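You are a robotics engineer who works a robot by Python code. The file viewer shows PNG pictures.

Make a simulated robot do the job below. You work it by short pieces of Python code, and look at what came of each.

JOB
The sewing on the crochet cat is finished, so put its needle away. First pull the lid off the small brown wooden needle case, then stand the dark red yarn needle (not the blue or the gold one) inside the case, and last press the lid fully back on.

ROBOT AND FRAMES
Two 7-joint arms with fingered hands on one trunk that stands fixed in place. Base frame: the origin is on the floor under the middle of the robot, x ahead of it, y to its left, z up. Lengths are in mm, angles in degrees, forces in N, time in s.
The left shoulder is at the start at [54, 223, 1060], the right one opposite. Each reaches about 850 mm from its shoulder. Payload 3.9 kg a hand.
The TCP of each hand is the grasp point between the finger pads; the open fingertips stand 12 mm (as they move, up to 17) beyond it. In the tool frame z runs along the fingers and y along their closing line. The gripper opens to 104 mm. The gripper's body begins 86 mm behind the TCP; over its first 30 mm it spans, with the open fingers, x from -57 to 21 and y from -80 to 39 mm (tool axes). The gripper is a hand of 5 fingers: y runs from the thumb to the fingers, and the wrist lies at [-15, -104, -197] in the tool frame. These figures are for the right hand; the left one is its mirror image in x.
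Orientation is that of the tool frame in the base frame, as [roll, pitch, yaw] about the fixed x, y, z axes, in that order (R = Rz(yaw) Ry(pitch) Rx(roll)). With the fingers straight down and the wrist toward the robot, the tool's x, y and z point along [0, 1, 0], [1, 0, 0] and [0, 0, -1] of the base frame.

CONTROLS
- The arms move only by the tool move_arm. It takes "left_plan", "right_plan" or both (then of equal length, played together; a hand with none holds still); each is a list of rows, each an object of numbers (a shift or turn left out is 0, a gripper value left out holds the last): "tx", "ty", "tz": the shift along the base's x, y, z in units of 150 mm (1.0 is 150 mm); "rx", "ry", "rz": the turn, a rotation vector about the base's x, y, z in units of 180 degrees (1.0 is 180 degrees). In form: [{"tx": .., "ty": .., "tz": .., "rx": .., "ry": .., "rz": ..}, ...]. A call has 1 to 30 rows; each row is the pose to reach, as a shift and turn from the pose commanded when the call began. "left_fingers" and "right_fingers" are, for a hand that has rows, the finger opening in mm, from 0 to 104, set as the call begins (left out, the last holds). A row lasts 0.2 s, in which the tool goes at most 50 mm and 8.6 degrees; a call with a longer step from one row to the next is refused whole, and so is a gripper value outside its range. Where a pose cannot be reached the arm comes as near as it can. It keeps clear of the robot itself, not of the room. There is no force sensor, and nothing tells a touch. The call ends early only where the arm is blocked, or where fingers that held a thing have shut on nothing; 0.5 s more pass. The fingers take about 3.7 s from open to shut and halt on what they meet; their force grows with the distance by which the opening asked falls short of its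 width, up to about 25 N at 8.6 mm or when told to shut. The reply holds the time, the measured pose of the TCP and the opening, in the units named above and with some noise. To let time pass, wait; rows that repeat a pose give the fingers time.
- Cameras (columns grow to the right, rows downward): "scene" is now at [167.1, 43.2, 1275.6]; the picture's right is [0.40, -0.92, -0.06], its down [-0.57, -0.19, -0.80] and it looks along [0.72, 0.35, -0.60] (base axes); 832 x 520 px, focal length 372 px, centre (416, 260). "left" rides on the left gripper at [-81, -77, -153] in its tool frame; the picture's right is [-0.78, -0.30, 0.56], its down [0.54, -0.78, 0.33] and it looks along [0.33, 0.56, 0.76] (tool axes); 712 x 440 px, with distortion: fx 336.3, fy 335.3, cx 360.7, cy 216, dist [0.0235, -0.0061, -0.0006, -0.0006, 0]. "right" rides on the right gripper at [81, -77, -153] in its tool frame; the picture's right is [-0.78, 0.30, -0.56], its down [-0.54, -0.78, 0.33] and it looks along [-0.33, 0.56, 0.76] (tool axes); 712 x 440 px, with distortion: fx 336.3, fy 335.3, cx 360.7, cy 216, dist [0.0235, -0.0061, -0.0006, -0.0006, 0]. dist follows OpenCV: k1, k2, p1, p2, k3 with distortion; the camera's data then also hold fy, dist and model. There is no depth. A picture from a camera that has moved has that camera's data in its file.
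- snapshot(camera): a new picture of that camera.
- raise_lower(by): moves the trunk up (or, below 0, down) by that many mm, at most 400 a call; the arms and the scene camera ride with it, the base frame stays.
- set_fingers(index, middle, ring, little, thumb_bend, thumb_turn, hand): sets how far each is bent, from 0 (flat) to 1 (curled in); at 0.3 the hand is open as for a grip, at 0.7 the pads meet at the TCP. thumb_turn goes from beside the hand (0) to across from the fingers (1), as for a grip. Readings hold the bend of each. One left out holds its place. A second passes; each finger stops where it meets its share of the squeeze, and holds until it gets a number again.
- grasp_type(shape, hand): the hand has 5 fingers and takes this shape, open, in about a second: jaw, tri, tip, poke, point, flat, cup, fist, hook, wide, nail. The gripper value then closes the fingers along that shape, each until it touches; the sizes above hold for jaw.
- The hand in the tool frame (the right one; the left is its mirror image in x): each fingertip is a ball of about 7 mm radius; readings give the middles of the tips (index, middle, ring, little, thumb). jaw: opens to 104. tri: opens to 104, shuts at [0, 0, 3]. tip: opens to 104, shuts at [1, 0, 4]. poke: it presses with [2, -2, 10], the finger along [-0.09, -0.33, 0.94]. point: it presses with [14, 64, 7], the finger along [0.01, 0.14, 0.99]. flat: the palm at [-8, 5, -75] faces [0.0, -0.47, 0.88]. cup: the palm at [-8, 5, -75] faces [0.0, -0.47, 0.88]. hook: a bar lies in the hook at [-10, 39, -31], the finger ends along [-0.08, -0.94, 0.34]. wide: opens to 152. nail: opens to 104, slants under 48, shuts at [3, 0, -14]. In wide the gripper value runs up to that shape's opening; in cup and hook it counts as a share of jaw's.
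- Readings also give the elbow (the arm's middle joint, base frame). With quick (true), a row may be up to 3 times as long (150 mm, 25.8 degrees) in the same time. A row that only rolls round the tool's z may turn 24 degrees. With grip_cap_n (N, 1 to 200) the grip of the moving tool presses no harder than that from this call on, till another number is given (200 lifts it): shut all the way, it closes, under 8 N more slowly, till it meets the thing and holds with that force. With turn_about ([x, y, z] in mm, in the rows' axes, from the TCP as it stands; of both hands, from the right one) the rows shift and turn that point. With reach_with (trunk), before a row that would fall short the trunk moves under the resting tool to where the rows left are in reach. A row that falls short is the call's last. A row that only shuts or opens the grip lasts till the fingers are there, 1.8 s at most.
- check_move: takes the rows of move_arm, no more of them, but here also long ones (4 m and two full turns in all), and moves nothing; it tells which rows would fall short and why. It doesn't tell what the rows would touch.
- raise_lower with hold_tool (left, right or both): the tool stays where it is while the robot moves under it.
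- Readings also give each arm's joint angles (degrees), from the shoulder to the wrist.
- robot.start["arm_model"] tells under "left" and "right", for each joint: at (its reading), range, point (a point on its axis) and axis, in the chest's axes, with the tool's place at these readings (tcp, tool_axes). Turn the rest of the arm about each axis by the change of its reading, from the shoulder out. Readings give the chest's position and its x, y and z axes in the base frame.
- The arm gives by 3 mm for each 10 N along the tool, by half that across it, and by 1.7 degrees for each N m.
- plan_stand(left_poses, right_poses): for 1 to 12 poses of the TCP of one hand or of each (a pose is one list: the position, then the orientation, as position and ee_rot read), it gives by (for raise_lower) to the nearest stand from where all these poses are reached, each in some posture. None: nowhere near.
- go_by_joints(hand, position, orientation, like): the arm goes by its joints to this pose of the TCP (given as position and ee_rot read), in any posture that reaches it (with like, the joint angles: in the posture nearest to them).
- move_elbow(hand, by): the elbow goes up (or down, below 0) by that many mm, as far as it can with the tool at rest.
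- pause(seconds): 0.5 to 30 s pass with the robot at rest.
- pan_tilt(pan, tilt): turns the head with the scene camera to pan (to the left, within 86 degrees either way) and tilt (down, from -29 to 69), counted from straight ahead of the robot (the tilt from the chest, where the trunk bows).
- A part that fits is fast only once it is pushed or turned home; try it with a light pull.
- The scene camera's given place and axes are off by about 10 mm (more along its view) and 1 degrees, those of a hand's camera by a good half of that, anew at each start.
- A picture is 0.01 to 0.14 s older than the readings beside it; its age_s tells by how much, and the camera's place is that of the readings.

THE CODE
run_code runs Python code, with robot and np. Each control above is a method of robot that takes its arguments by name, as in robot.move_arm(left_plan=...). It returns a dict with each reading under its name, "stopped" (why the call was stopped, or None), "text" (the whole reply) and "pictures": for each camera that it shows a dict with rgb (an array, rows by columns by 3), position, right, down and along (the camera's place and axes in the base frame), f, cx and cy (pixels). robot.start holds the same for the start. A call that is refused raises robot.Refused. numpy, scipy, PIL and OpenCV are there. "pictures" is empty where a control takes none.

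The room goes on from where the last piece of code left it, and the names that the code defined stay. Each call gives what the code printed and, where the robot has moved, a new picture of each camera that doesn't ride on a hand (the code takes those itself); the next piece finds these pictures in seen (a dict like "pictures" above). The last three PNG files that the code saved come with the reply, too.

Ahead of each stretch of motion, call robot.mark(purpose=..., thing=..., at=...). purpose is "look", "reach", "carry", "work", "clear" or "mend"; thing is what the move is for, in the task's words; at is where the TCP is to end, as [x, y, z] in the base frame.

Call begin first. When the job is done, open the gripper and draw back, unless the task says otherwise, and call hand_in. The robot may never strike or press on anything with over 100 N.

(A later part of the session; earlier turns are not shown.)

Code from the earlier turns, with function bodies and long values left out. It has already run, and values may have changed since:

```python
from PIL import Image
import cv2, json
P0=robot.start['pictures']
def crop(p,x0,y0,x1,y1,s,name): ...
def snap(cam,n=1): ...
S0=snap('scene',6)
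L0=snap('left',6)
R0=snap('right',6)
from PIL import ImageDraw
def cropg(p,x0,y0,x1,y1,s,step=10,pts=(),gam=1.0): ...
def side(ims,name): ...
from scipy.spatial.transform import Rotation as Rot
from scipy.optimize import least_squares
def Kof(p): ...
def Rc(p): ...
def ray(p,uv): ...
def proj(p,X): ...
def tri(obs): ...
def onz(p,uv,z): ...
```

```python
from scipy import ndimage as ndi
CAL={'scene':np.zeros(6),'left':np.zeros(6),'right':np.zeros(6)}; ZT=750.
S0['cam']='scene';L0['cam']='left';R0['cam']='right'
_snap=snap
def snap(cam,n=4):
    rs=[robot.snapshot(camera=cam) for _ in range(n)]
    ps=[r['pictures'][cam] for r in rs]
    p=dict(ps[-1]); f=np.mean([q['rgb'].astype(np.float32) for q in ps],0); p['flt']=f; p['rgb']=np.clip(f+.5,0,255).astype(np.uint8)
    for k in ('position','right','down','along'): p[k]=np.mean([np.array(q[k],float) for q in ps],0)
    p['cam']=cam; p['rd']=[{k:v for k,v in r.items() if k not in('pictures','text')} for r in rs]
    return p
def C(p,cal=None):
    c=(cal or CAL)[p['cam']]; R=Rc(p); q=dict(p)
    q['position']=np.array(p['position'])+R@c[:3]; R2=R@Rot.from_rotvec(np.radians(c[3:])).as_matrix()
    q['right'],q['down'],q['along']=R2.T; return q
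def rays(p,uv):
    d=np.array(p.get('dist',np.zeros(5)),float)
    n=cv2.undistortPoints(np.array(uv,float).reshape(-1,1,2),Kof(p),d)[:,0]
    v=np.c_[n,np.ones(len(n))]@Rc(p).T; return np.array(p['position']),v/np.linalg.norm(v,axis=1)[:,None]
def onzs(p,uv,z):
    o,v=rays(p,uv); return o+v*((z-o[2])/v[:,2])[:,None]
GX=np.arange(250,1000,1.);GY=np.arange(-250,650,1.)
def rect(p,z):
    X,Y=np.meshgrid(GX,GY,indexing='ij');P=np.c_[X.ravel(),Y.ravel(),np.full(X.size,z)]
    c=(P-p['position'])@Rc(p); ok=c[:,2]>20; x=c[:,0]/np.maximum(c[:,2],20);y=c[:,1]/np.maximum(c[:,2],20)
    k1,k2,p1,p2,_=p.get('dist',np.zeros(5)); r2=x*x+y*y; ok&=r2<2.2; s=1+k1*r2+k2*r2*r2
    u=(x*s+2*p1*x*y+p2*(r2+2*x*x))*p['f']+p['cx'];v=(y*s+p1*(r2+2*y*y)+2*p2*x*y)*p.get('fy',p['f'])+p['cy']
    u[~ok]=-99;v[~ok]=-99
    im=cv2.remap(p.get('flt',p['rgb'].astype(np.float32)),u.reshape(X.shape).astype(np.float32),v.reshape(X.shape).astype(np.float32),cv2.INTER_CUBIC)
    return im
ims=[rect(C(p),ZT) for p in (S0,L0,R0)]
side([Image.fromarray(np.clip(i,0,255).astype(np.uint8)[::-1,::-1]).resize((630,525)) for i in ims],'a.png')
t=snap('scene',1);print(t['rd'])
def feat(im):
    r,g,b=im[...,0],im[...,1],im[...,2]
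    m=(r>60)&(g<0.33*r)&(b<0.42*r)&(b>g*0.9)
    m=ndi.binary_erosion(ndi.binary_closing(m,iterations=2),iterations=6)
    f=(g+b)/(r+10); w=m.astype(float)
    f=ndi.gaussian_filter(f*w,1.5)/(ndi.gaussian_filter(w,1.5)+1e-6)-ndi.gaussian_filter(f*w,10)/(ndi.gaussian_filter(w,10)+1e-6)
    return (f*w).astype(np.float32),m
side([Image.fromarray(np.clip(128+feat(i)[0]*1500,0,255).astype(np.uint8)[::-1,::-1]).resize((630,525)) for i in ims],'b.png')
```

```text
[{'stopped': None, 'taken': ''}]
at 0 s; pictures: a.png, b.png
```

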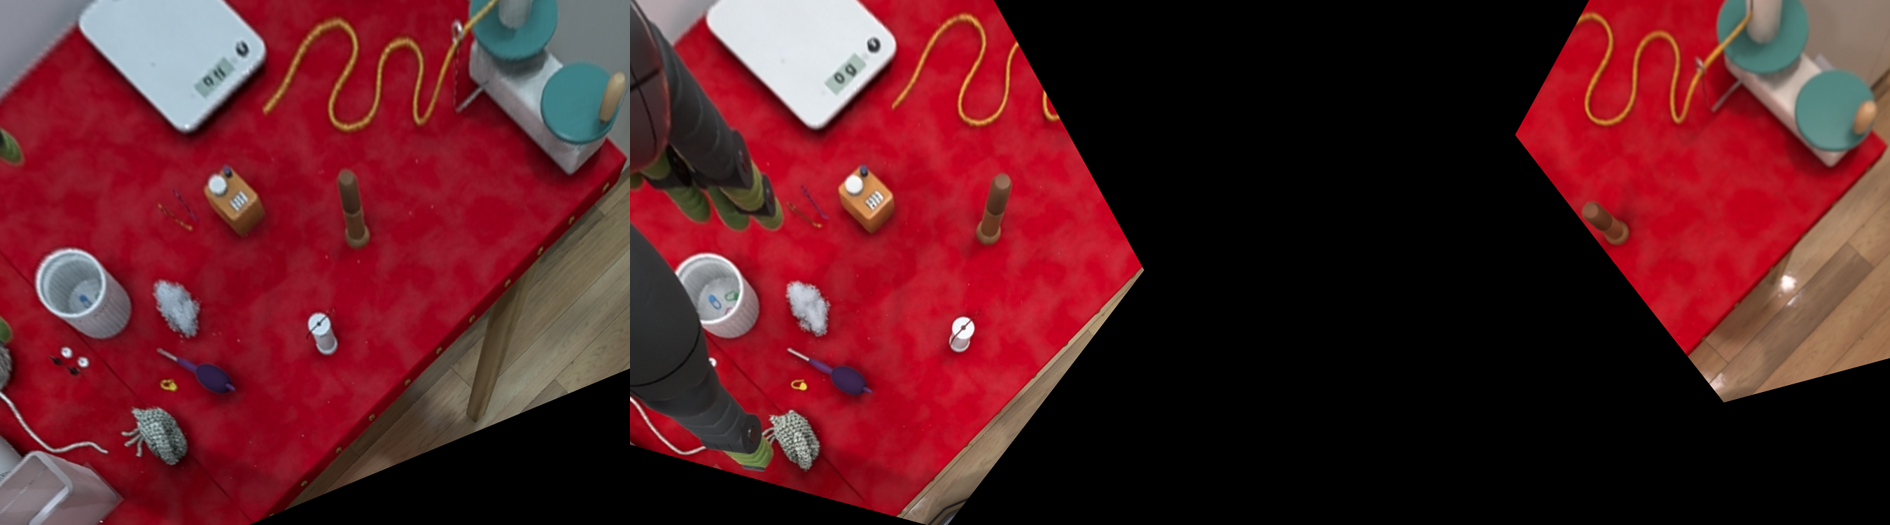

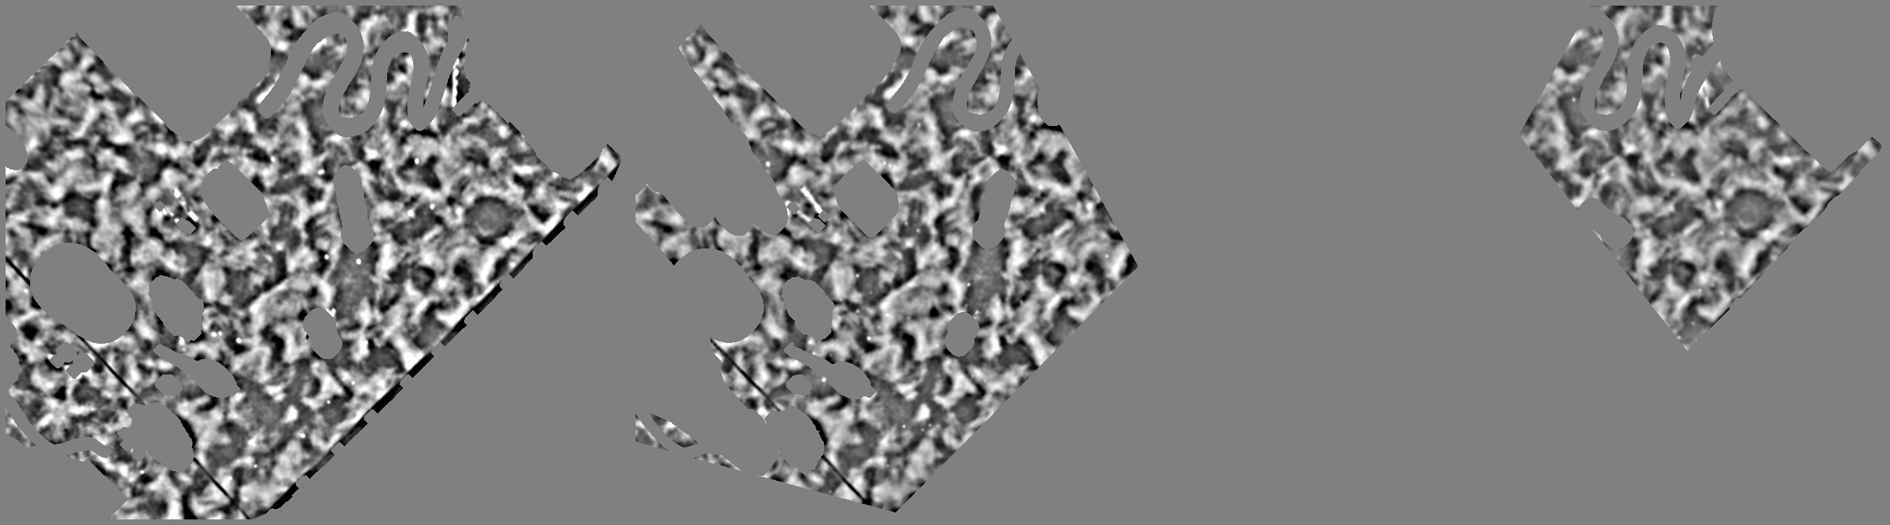

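```python
VIEWS={'S0':S0,'L0':L0,'R0':R0}; 
for k,v in VIEWS.items(): v['name']=k
VD={k:np.zeros(6) for k in VIEWS}
def C(p,cal=None,vd=None):
    c=(cal or CAL)[p['cam']]+(vd if vd is not None else VD).get(p.get('name'),np.zeros(6)); R=Rc(p); q=dict(p)
    q['position']=np.array(p['position'])+R@c[:3]; R2=R@Rot.from_rotvec(np.radians(c[3:])).as_matrix()
    q['right'],q['down'],q['along']=R2.T; return q
MATCH={}
def match(a,b,h=22,s=14,step=22,thr=0.8):
    pa,pb=C(VIEWS[a]),C(VIEWS[b]); fa,ma=feat(rect(pa,ZT));fb,mb=feat(rect(pb,ZT)); A=[];B=[]
    for i in range(h+s,len(GX)-h-s,step):
        for j in range(h+s,len(GY)-h-s,step):
            if ma[i-h:i+h+1,j-h:j+h+1].mean()<.97 or mb[i-h:i+h+1,j-h:j+h+1].mean()<.97: continue
            r=cv2.matchTemplate(fb[i-h-s:i+h+s+1,j-h-s:j+h+s+1],fa[i-h:i+h+1,j-h:j+h+1],cv2.TM_CCOEFF_NORMED)
            u,v=np.unravel_index(r.argmax(),r.shape)
            if r[u,v]<thr or min(u,v)==0 or max(u,v)==2*s: continue
            du=.5*(r[u-1,v]-r[u+1,v])/(r[u-1,v]-2*r[u,v]+r[u+1,v]);dv=.5*(r[u,v-1]-r[u,v+1])/(r[u,v-1]-2*r[u,v]+r[u,v+1])
            A.append([GX[i],GY[j],ZT]);B.append([GX[i]+u-s+du,GY[j]+v-s+dv,ZT])
    if len(A)>3:
        MATCH[(a,b)]=(proj(pa,A),proj(pb,B)); d=np.array(B)-A; print(a,b,len(A),'shift',np.median(d,0)[:2],d.std(0)[:2])
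    else: print(a,b,'none')
PTS={}   # name -> list of (view,uv)
KNOWN=[] # (view,uv,X,sigma_mm)
def solve(verbose=True,sv=(0.25,0.06)):
    global ZT,COV
    names=list(VIEWS); cams=['scene','left','right']
    def un(x):
        return {c:x[6*i:6*i+6] for i,c in enumerate(cams)},x[18],{n:x[19+6*i:25+6*i] for i,n in enumerate(names)}
    def f(x):
        cal,z,vd=un(x); V={n:C(VIEWS[n],cal,vd) for n in names}; r=[]
        r.append(cal['scene']/[6,6,10,.6,.6,.6]);r.append(cal['left']/[3.5,3.5,5,.35,.35,.35]);r.append(cal['right']/[3.5,3.5,5,.35,.35,.35])
        for n in names:r.append(vd[n]/np.repeat(sv,3))
        for (a,b),(ua,ub) in MATCH.items():
            e=(onzs(V[a],ua,z)-onzs(V[b],ub,z))[:,:2].ravel()/0.6; r.append(np.sign(e)*np.sqrt(np.log1p(e*e)))
        for n,ob in PTS.items():
            X,_=tri([(V[v],uv) for v,uv in ob])
            for v,uv in ob: r.append((proj(V[v],X)[0]-uv)/0.5)
        for v,uv,X,s in KNOWN:
            o,d=ray(V[v],uv); r.append(np.cross(X-o,d)/s)
        return np.concatenate(r)
    x0=np.concatenate([CAL[c] for c in cams]+[[ZT]]+[VD.get(n,np.zeros(6)) for n in names])
    s=least_squares(f,x0,diff_step=None,jac=lambda x:njac(f,x),max_nfev=25)
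    cal,ZT,vd=un(s.x); CAL.update(cal);VD.update(vd); COV=np.linalg.inv(s.jac.T@s.jac); sd=np.sqrt(np.diag(COV))
    if verbose:
        for i,c in enumerate(cams):print(c,CAL[c],'sd',sd[6*i:6*i+6])
        print('ZT',round(ZT,2),round(sd[18],2),'max vd',np.abs(np.array(list(vd.values()))).max(0))
        print({a+b:round(float(np.median(np.linalg.norm(onzs(C(VIEWS[a]),ua,ZT)-onzs(C(VIEWS[b]),ub,ZT),axis=1))),2) for (a,b),(ua,ub) in MATCH.items()})
        for n,ob in PTS.items(): print(n,tri([(C(VIEWS[v]),uv) for v,uv in ob]))
def njac(f,x,h=1e-3):
    f0=f(x);J=np.empty((len(f0),len(x)))
    for i in range(len(x)):
        y=x.copy();y[i]+=h;J[:,i]=(f(y)-f0)/h
    return J
PTS['lidtop']=[('S0',(493.6,292)),('L0',(495.5,63)),('R0',(23.7,111.7))]
PTS['spool']=[('S0',(440.6,364.8)),('L0',(539,177.7))]
for it in range(2):
    for a,b in (('S0','L0'),('S0','R0'),('L0','R0')): match(a,b)
    solve()
```

```text
S0 L0 222 shift [ 4.63 -1.08] [2.03 2.17]
S0 R0 102 shift [9.28 0.24] [1.84 1.66]
L0 R0 64 shift [1.44 1.  ] [0.72 0.63]
scene [ 5.12 -3.79  1.52  0.26  0.02 -0.21] sd [2.59 2.75 4.05 0.1  0.18 0.14]
left [ 0.83 -0.45  2.4   0.73  0.23  0.06] sd [2.64 2.95 3.24 0.14 0.12 0.17]
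right [-1.97  2.29 -2.85 -0.5   0.26  0.79] sd [3.18 2.51 3.66 0.17 0.17 0.18]
ZT 761.17 7.59 max vd [0.01 0.01 0.01 0.02 0.01 0.02]
{'S0L0': 0.21, 'S0R0': 0.22, 'L0R0': 0.13}
lidtop (array([661.47, 133.92, 838.2 ]), [0.3, 0.2, 0.2])
spool (array([509.26, 176.07, 803.59]), [0.2, 0.2])
S0 L0 215 shift [ 0.01 -0.02] [0.2  0.22]
S0 R0 97 shift [0.02 0.04] [0.13 0.15]
L0 R0 59 shift [0.03 0.03] [0.12 0.1 ]
scene [ 5.57 -3.38  0.42  0.23 -0.15 -0.32] sd [2.59 2.75 4.06 0.1  0.18 0.15]
left [ 0.73  0.55  2.06  0.6   0.19 -0.06] sd [2.64 2.96 3.24 0.14 0.13 0.18]
right [-1.31  1.09 -2.39 -0.49  0.12  0.58] sd [3.18 2.52 3.66 0.17 0.18 0.19]
ZT 759.39 7.6 max vd [0.01 0.01 0.01 0.02 0.01 0.02]
{'S0L0': 0.15, 'S0R0': 0.13, 'L0R0': 0.08}
lidtop (array([661.92, 135.18, 836.64]), [0.3, 0.2, 0.2])
spool (array([508.99, 176.97, 801.93]), [0.2, 0.2])
at 0 s; pictures: none, as the robot has not moved
```

```python
AM=robot.start['arm_model']; RD=dict(robot.start)
def chest(rd=None):
    rd=rd or RD; return np.array(rd['chest position']),np.array(rd['chest axes']).T
def fk(hand,q,rd=None):
    m=AM[hand];R=np.eye(3);t=np.zeros(3);pts=[]
    for i in range(7):
        a=np.array(m['axis'][i]);p=np.array(m['point'][i]);pts.append(R@p+t)
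        Ri=Rot.from_rotvec(a/np.linalg.norm(a)*np.radians(q[i]-m['at'][i])).as_matrix()
        t=R@(p-Ri@p)+t;R=R@Ri
    c,A=chest(rd)
    return A@(R@np.array(m['tcp'])+t)+c,A@R@np.array(m['tool_axes']).T,np.array(pts)@A.T+c
def ik(hand,P,R,q0,w=0.02):
    m=AM[hand];lo,hi=np.array(m['range']).T;q0=np.clip(q0,lo+1.01,hi-1.01);mid=(lo+hi)/2
    def f(q):
        p,r,_=fk(hand,q); return np.r_[p-P,5*np.degrees(Rot.from_matrix(r@R.T).as_rotvec()),w*(q-q0),2*((q-mid)/(hi-lo)*2)**6]
    s=least_squares(f,q0,bounds=(lo+1,hi-1)); return s.x,np.linalg.norm(s.fun[:3]),np.linalg.norm(s.fun[3:6])/5
def ori(phi,a=0,b=0):
    # phi: heading of tool y; a: fingers tilted toward heading phi+90; b: pitch about tool x (fingers toward +y)
    y=np.array([np.cos(np.radians(phi)),np.sin(np.radians(phi)),0]);h=np.array([-y[1],y[0],0]);up=np.array([0,0,1.])
    a=np.radians(a);z=np.sin(a)*h-np.cos(a)*up;x=np.cross(y,z)
    return np.c_[x,y,z]@Rot.from_rotvec([-np.radians(b),0,0]).as_matrix()
def rpy(R): return Rot.from_matrix(R).as_euler('xyz',degrees=True)
def Rm(e): return Rot.from_euler('xyz',e,degrees=True).as_matrix()
qL=np.array(RD['left_joint angles']);qR=np.array(RD['right_joint angles'])
print(fk('left',qL)[0],fk('right',qR)[0])
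def show(hand,P,R,q0,lab):
    q,e,er=ik(hand,np.array(P,float),R,q0);pts=fk(hand,q)[2]
    cam=P+R@np.array([81 if hand=='right' else -81,-77,-153])
    print(lab,q.round(0),'err',round(e,1),round(er,1),'elbow',pts[3].round(0),'wrist',pts[5].round(0),'cam',cam.round(0));return q
for psi in (0,-20,-40,-60,-80): show('left',[662,135,820],ori(psi),qL,f'L lid {psi}')
for phi,a in ((0,50),(20,50),(45,50),(0,60),(20,60)): q=show('right',[662,135,778],ori(phi,a),qR,f'R body {phi} {a}')
for a in (40,50,60): q=show('right',[523,162,802],ori(46,a),qR,f'R needle {a}')
for phi in (45,70,90,110):
    for a in (-50,-40,-30): show('right',[662,135,835],ori(phi,a),q,f'R ins {phi} {a}')
```

```text
[ 393.02  311.46 1045.31] [ 579.16 -136.54 1068.96]
L lid 0 [ 73.  24. -55.  79.  36. -80.  42.] err 0.0 0.0 elbow [335. 340. 937.] wrist [ 558.  150. 1017.] cam [585.  54. 973.]
L lid -20 [ 72.  25. -50.  77.  48. -73.  18.] err 0.0 0.0 elbow [329. 349. 933.] wrist [ 569.  185. 1017.] cam [562.  85. 973.]
L lid -40 [ 72.  24. -46.  70.  61. -72. -10.] err 0.0 0.0 elbow [331. 344. 934.] wrist [ 592.  214. 1017.] cam [551. 122. 973.]
L lid -60 [ 74.  20. -42.  58.  71. -77. -38.] err 0.0 0.0 elbow [344. 324. 943.] wrist [ 623.  233. 1017.] cam [553. 161. 973.]
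L lid -80 [ 80.  14. -40.  40.  77. -86. -65.] err 0.0 0.0 elbow [363. 290. 972.] wrist [ 659.  240. 1017.] cam [569. 197. 973.]
R body 0 50 [  68.    5.  -64.   60. -130.   33. -114.] err 0.0 0.0 elbow [ 339. -236.  897.] wrist [558. -26. 893.] cam [585.  70. 938.]
R body 20 50 [  72.   -2.  -55.   38.  -90.   43. -171.] err 2.5 0.5 elbow [ 351. -197.  921.] wrist [615. -51. 895.] cam [612.  47. 938.]
R body 45 50 [  74.    1.  -57.   47.  -90.   55. -171.] err 57.4 13.6 elbow [ 355. -215.  929.] wrist [607. -47. 934.] cam [654.  34. 938.]
R body 0 60 [  63.    5.  -59.   58. -120.   25. -124.] err 0.0 0.0 elbow [ 326. -238.  875.] wrist [558. -43. 864.] cam [585.  43. 925.]
R body 20 60 [  66.   -1.  -46.   41.  -90.   43. -171.] err 12.3 2.8 elbow [ 338. -203.  895.] wrist [607. -65. 875.] cam [621.  22. 925.]
R needle 40 [  70.    4.  -61.   65.  -94.   58. -169.] err 0.0 0.0 elbow [ 346. -230.  908.] wrist [550.  -9. 943.] cam [496.  81. 971.]
R needle 50 [  66.    4.  -55.   63.  -90.   59. -171.] err 5.8 1.6 elbow [ 335. -228.  890.] wrist [557. -24. 923.] cam [516.  61. 962.]
R needle 60 [  60.    1.  -46.   62.  -90.   63. -171.] err 13.1 3.5 elbow [ 319. -217.  866.] wrist [560. -37. 902.] cam [536.  43. 949.]
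R ins 45 -50 [  97.  -18. -108.   51. -143.   64. -151.] err 0.0 0.0 elbow [ 360. -104. 1044.] wrist [488. 161. 973.] cam [488. 200. 871.]
R ins 45 -40 [  98.  -15. -103.   51. -135.   61. -154.] err 0.0 0.0 elbow [ 366. -120. 1050.] wrist [507. 143. 996.] cam [494. 194. 900.]
R ins 45 -30 [  98.  -12. -100.   50. -126.   57. -157.] err 0.0 0.0 elbow [ 370. -134. 1052.] wrist [ 528.  122. 1013.] cam [504. 184. 927.]
R ins 70 -50 [ 103.   -5. -114.   68. -143.   42. -156.] err 0.0 0.0 elbow [ 379. -176. 1075.] wrist [493.  85. 973.] cam [477. 121. 871.]
R ins 70 -40 [ 106.   -6. -116.   64. -123.   35. -165.] err 0.0 0.0 elbow [ 377. -174. 1093.] wrist [518.  76. 996.] cam [485. 118. 900.]
R ins 70 -30 [ 116.  -11. -133.   61.  -90.   21. -171.] err 5.6 1.7 elbow [ 364. -148. 1139.] wrist [ 535.   65. 1008.] cam [498. 113. 927.]
R ins 90 -50 [ 109.   -1. -124.   70. -140.   16. -161.] err 0.0 0.0 elbow [ 378. -202. 1106.] wrist [521.  31. 973.] cam [493.  58. 871.]
R ins 90 -40 [ 119.  -12. -146.   63. -162.   -4. -109.] err 0.2 0.1 elbow [ 358. -145. 1156.] wrist [546.  30. 995.] cam [502.  58. 900.]
R ins 90 -30 [ 118.  -11. -146.   58. -163.  -16. -104.] err 6.5 3.4 elbow [ 362. -152. 1149.] wrist [ 569.   17. 1005.] cam [515.  58. 927.]
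R ins 110 -50 [ 112.   -2. -135.   62. -148.  -14. -157.] err 0.0 0.0 elbow [ 377. -200. 1118.] wrist [565. -12. 973.] cam [529.   5. 871.]
R ins 110 -40 [ 114.   -9. -144.   53. -154.  -27. -135.] err 0.0 0.0 elbow [ 370. -164. 1128.] wrist [589.  -3. 996.] cam [538.   8. 900.]
R ins 110 -30 [ 111.  -12. -146.   41. -163.  -40. -119.] err 3.6 1.4 elbow [ 369. -147. 1112.] wrist [ 612.    2. 1010.] cam [551.  12. 927.]
at 0 s; pictures: none, as the robot has not moved
```

```python
CMD={'left':(np.array(RD['left_position']),ori(0)),'right':(np.array(RD['right_position']),ori(0))}
def row(hand,P,R):
    P0,R0_=CMD[hand];t=(np.array(P,float)-P0)/150;r=Rot.from_matrix(R@R0_.T).as_rotvec()/np.pi
    return dict(zip(('tx','ty','tz','rx','ry','rz'),[float(v) for v in np.r_[t,r]]))
for an in (30,40):
    seq=[([662,60,850],ori(0,50)),([662,135,785],ori(0,50)),([640,60,850],ori(0,50)),([550,135,850],ori(46,an)),([523,162,802],ori(46,an)),([523,162,860],ori(46,an)),([662,135,890],ori(60,an-90)),([662,135,835],ori(60,an-90))]
    print(robot.check_move(right_plan=[row('right',*s) for s in seq])['text'])
print(robot.check_move(left_plan=[row('left',*s) for s in [([662,135,900],ori(-40,-15)),([662,135,820],ori(-40,-15))]])['text'])
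def circ(c,r,z,n=60):
    t=np.linspace(0,2*np.pi,n,endpoint=False);return np.c_[c[0]+r*np.cos(t),c[1]+r*np.sin(t),np.full(n,z)]
cc=[661.9,135.2]
M=np.vstack([circ(cc,9.6,836.6),circ(cc,12.6,832),circ(cc,12.7,796),circ(cc,12.7,766),circ(cc,17.5,761)])
side([cropg(S0,470,280,515,340,11,pts=proj(C(S0),M)),cropg(L0,480,50,530,115,11,pts=proj(C(L0),M)),cropg(R0,0,95,70,170,9,pts=proj(C(R0),M))],'a.png')
def tips(hand,rd):
    return np.array(rd[hand+'_position'])+np.array(rd[hand+'_fingertips'])@Rm(rd[hand+'_ee_rot']).T
def ball(p,X,r=7,n=40):
    v=X-p['position'];v/=np.linalg.norm(v);a=np.cross(v,[.1,.2,1]);a/=np.linalg.norm(a);b=np.cross(v,a);t=np.linspace(0,2*np.pi,n,endpoint=False)
    return proj(p,np.vstack([X,X+r*(np.outer(np.cos(t),a)+np.outer(np.sin(t),b))]))
bl=np.vstack([ball(C(L0),X) for X in tips('left',RD)]);br=np.vstack([ball(C(R0),X) for X in tips('right',RD)])
bs=np.vstack([ball(C(S0),X) for h in ('left','right') for X in tips(h,RD)])
side([cropg(L0,240,150,440,440,3.5,20,bl),cropg(R0,290,150,490,440,3.5,20,br)],'b.png')
side([cropg(S0,130,100,340,320,4,20,bs,0.6),cropg(S0,700,70,832,290,4,20,bs,0.6)],'c.png')
```

```text
every row is in reach
right fingertips at the last pose, as now bent (base frame): [[690.0, 184.0, 830.0], [699.0, 180.0, 844.0], [703.0, 178.0, 860.0], [694.0, 181.0, 883.0], [633.0, 82.0, 835.0]]
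every row is in reach
right fingertips at the last pose, as now bent (base frame): [[689.0, 185.0, 830.0], [700.0, 180.0, 842.0], [706.0, 176.0, 858.0], [701.0, 177.0, 881.0], [633.0, 82.0, 835.0]]
every row is in reach
left fingertips at the last pose, as now bent (base frame): [[702.0, 91.0, 820.0], [713.0, 103.0, 815.0], [725.0, 116.0, 814.0], [735.0, 133.0, 829.0], [616.0, 171.0, 819.0]]
at 0 s; pictures: scene, a.png, b.png, c.png
```

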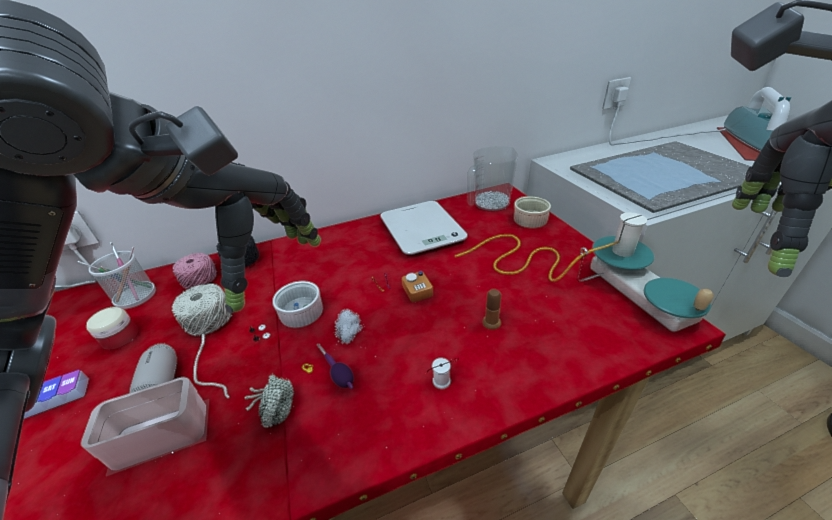

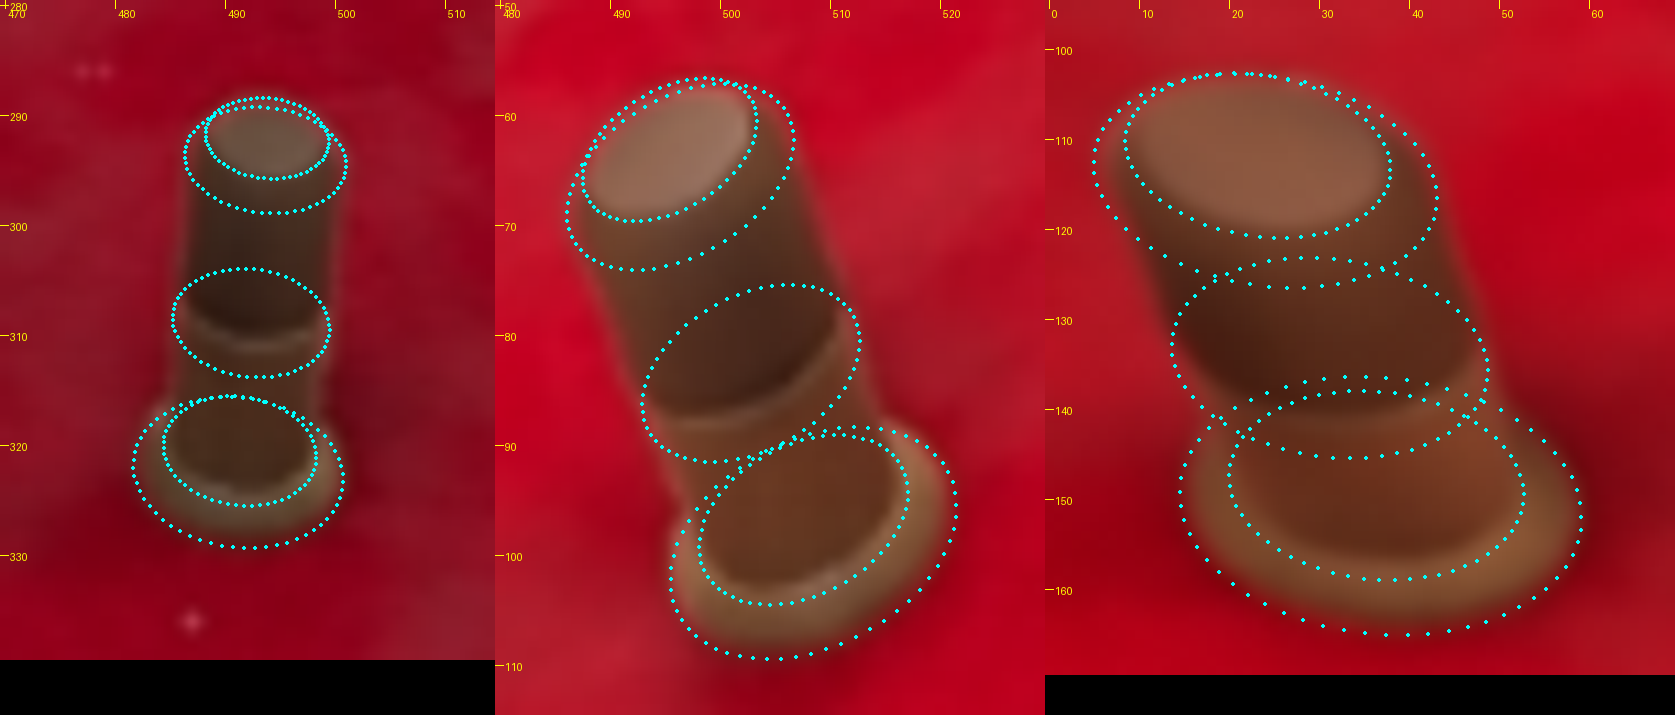

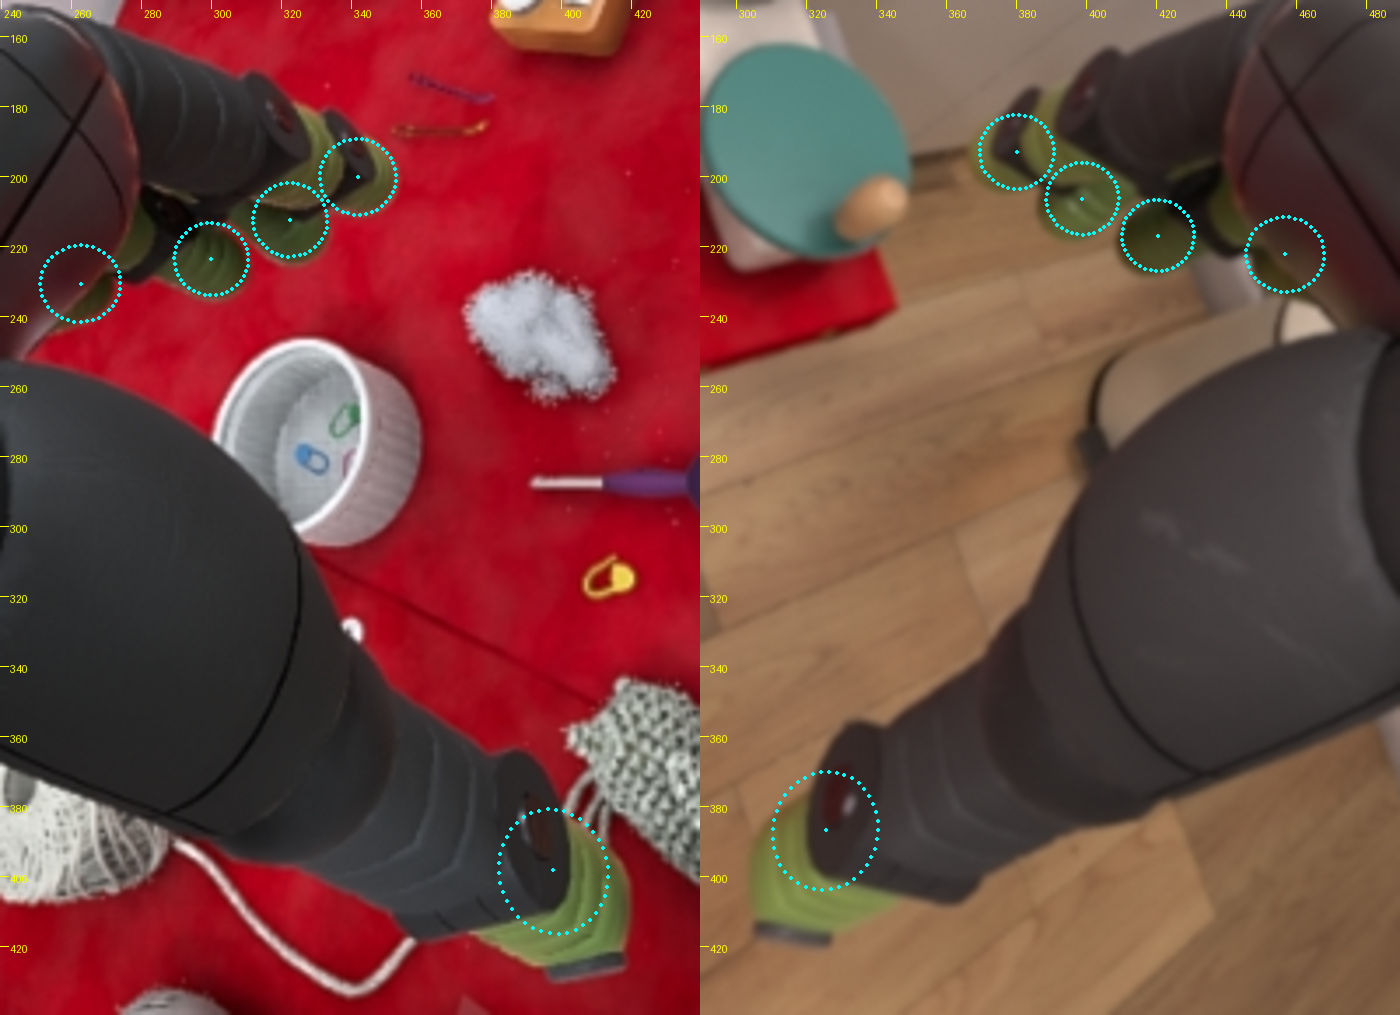

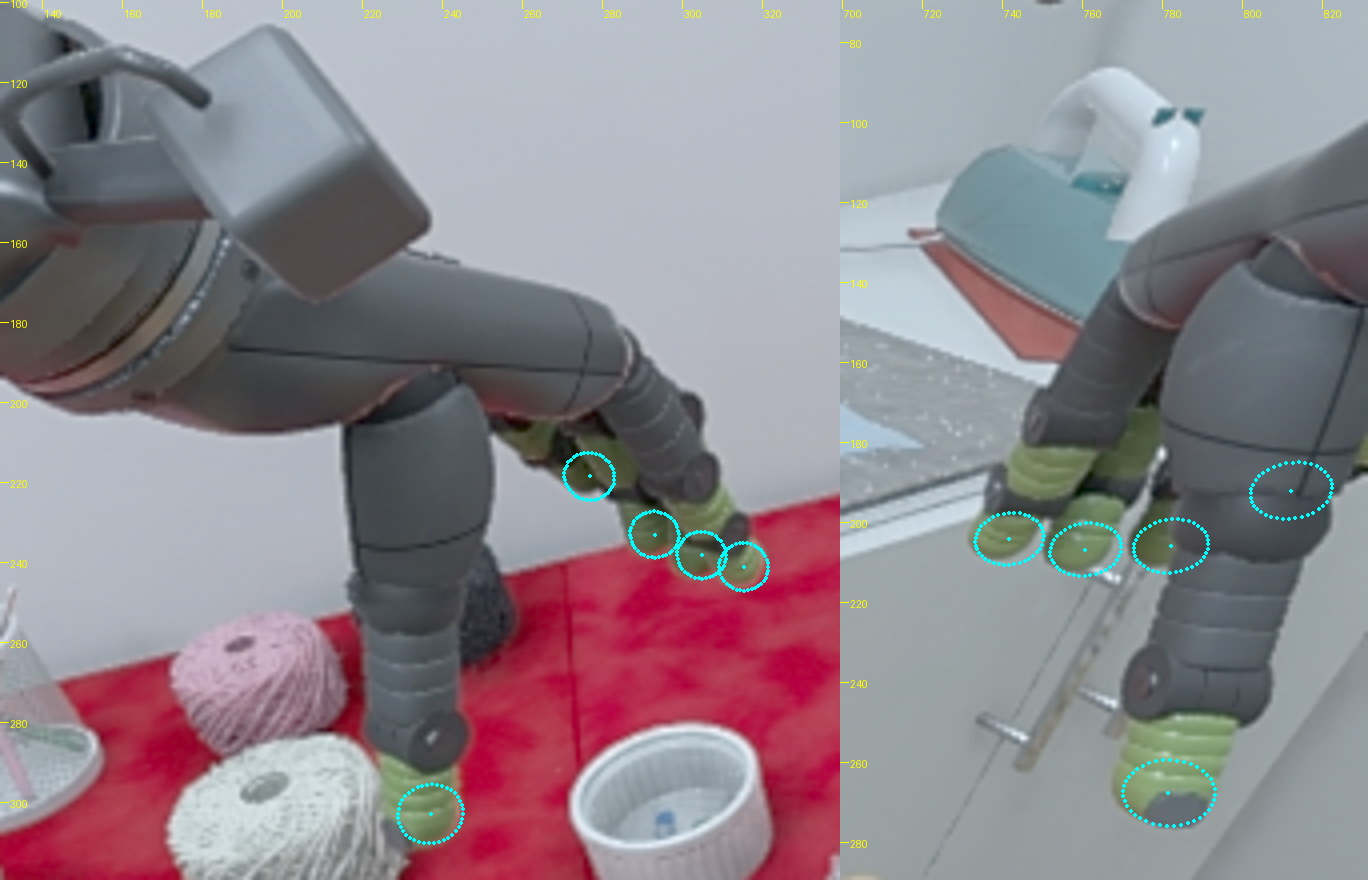

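```python
from scipy.spatial.transform import Slerp
from scipy.interpolate import PchipInterpolator
def path(hand,wps,n):
    ps=[CMD[hand][0]]+[np.array(w[0],float) for w in wps];rs=[CMD[hand][1]]+[w[1] for w in wps]
    d=[max(np.linalg.norm(ps[i+1]-ps[i])/50,np.degrees(Rot.from_matrix(rs[i+1]@rs[i].T).magnitude())/8.6,1e-4) for i in range(len(wps))]
    s=np.r_[0,np.cumsum(d)];u=np.arange(1,n+1)/n;u=(0.45*u+0.55*(3*u*u-2*u**3))*s[-1];u[-1]=s[-1]
    pp=PchipInterpolator(s,np.array(ps))(u);rr=Slerp(s,Rot.from_matrix(rs))(np.clip(u,0,s[-1])).as_matrix()
    return list(zip(pp,rr))
def rep(r,hands=('left','right')):
    global RD
    RD={k:v for k,v in r.items() if k!='pictures'}
    print('t',r['t'],'stopped',r['stopped'],'chest',r['chest position'])
    for h in hands:
        print(h,r[h+'_position'],'cmd',CMD[h][0],'rot err',np.degrees(Rot.from_matrix(Rm(r[h+'_ee_rot'])@CMD[h][1].T).as_rotvec()),'w',r[h+'_width'],r[h+'_shape'])
        print('   tips',r[h+'_fingertips'],'bend',r[h+'_bend'],'q',r[h+'_joint angles'])
def move(n,left=None,right=None,check=False,**kw):
    ps={h:path(h,w,n) for h,w in (('left',left),('right',right)) if w}
    a={h+'_plan':[row(h,*x) for x in p] for h,p in ps.items()}
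    if check: 
        t=robot.check_move(**a)['text'];print(t);return 'every row is in reach' in t
    r=robot.move_arm(**a,**kw)
    for h,p in ps.items():CMD[h]=p[-1]
    rep(r,tuple(ps))
    if r['stopped']: print(r['text'])
    return r
def addv(name,cam,n=5):
    p=snap(cam,n);p['name']=name;p['rd']=dict(RD);VIEWS[name]=p;VD[name]=np.zeros(6);return p
Rb=ori(0,50);Rl=ori(-40,-12)
pb=np.array([662,135,789.]);pl=np.array([662,135,823.])
wl=[(pl-95*Rl[:,2],Rl)];wr=[(pb-95*Rb[:,2],Rb)]
robot.mark(purpose='reach',thing='needle case',at=[662,135,789])
if move(13,left=wl,right=wr,check=True):
    r=robot.grasp_type(shape='tip',hand='right');r=robot.grasp_type(shape='tri',hand='left');rep(r)
    r=move(13,left=wl,right=wr,left_fingers=46,right_fingers=46)
    print(r['text'])
    S1=addv('S1','scene');L1=addv('L1','left');R1=addv('R1','right')
    crop(L1,0,0,712,440,2,'l.png');crop(R1,0,0,712,440,2,'r.png');cropg(S1,330,100,730,370,4,20,gam=.7).save('a.png')
```

```text
every row is in reach
left fingertips at the last pose, as now bent (base frame): [[715.0, 106.0, 916.0], [726.0, 118.0, 911.0], [738.0, 131.0, 911.0], [748.0, 147.0, 927.0], [629.0, 186.0, 915.0]]
right fingertips at the last pose, as now bent (base frame): [[719.0, 67.0, 854.0], [720.0, 57.0, 840.0], [720.0, 43.0, 830.0], [718.0, 19.0, 831.0], [602.0, 62.0, 850.0]]
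t 1.8 stopped None chest [16.7, 0.1, 1065.1]
left [394.1, 314.2, 1043.6] cmd [ 394.1  314.  1043.5] rot err [-0.1  0.1  0.1] w 102.2 tri
   tips [[-9.0, 57.8, 3.3], [9.0, 59.2, 4.6], [25.4, -7.9, -49.9], [37.3, -9.4, -55.7], [0.5, -58.6, 1.7]] bend [0.31, 0.3, 0.92, 0.92, 0.3, 0.97] q [76.6, 63.7, -18.3, 127.6, 80.2, -115.1, 46.6]
right [580.6, -134.6, 1066.6] cmd [ 580.7 -134.3 1066.9] rot err [ 0.   0.1 -0. ] w 103.9 tip
   tips [[2.0, 57.8, 1.7], [-8.6, -4.1, -46.6], [-25.2, -7.1, -54.4], [-36.4, -8.1, -61.4], [0.3, -59.9, 1.7]] bend [0.3, 0.93, 0.95, 0.96, 0.3, 0.97] q [105.4, 29.7, -60.8, 90.1, -116.8, 101.7, -129.3]
t 5.8 stopped None chest [18.5, 0.7, 1066.2]
left [676.4, 148.8, 918.5] cmd [674.7  150.13 915.92] rot err [-0.08  0.06  0.1 ] w 45.8 tri
   tips [[-8.3, 29.6, 4.4], [7.7, 30.1, 3.2], [24.4, -6.9, -55.1], [36.4, -8.0, -62.5], [-0.6, -29.6, 2.9]] bend [0.52, 0.53, 0.95, 0.96, 0.51, 1.0] q [85.0, 22.4, -43.1, 54.9, 74.8, -81.5, -13.9]
right [661.5, 62.2, 849.9] cmd [662.    62.23 850.06] rot err [-0.3   0.26  0.11] w 44.4 tip
   tips [[0.2, 30.5, 3.8], [-8.6, -4.1, -46.6], [-25.2, -7.1, -54.4], [-36.6, -7.5, -61.5], [0.4, -30.8, 3.0]] bend [0.52, 0.93, 0.95, 0.96, 0.53, 1.0] q [69.3, 16.8, -56.7, 75.2, -124.9, 44.1, -116.3]
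t: 5.8
left_position: [676.4, 148.8, 918.5]
left_ee_rot: [180.0, 12.1, 50.1]
left_width: 45.8
left_shape: tri
left_bend: [0.52, 0.53, 0.95, 0.96, 0.51, 1.0]
left_fingertips: [[-8.3, 29.6, 4.4], [7.7, 30.1, 3.2], [24.4, -6.9, -55.1], [36.4, -8.0, -62.5], [-0.6, -29.6, 2.9]]
left_joint angles: [85.0, 22.4, -43.1, 54.9, 74.8, -81.5, -13.9]
left_elbow: [357.9, 335.6, 998.8]
right_position: [661.5, 62.2, 849.9]
right_ee_rot: [-179.6, -49.7, 89.8]
right_width: 44.4
right_shape: tip
right_bend: [0.52, 0.93, 0.95, 0.96, 0.53, 1.0]
right_fingertips: [[0.2, 30.5, 3.8], [-8.6, -4.1, -46.6], [-25.2, -7.1, -54.4], [-36.6, -7.5, -61.5], [0.4, -30.8, 3.0]]
right_joint angles: [69.3, 16.8, -56.7, 75.2, -124.9, 44.1, -116.3]
right_elbow: [335.7, -300.4, 910.5]
left joints allow a turn about the tool's z of: [30.0, -110.0]
right joints allow a turn about the tool's z of: [90.0, -20.0]
trunk travel left (down, up): [-183.0, 209.0]
chest position: [18.5, 0.7, 1066.2]
chest axes: [[0.9875, -0.0001, -0.1576], [0.0, 1.0, -0.0005], [0.1576, 0.0005, 0.9875]]
head pan, tilt: [23.7, 28.7]
at 6 s; pictures: scene, l.png, r.png, a.png
```

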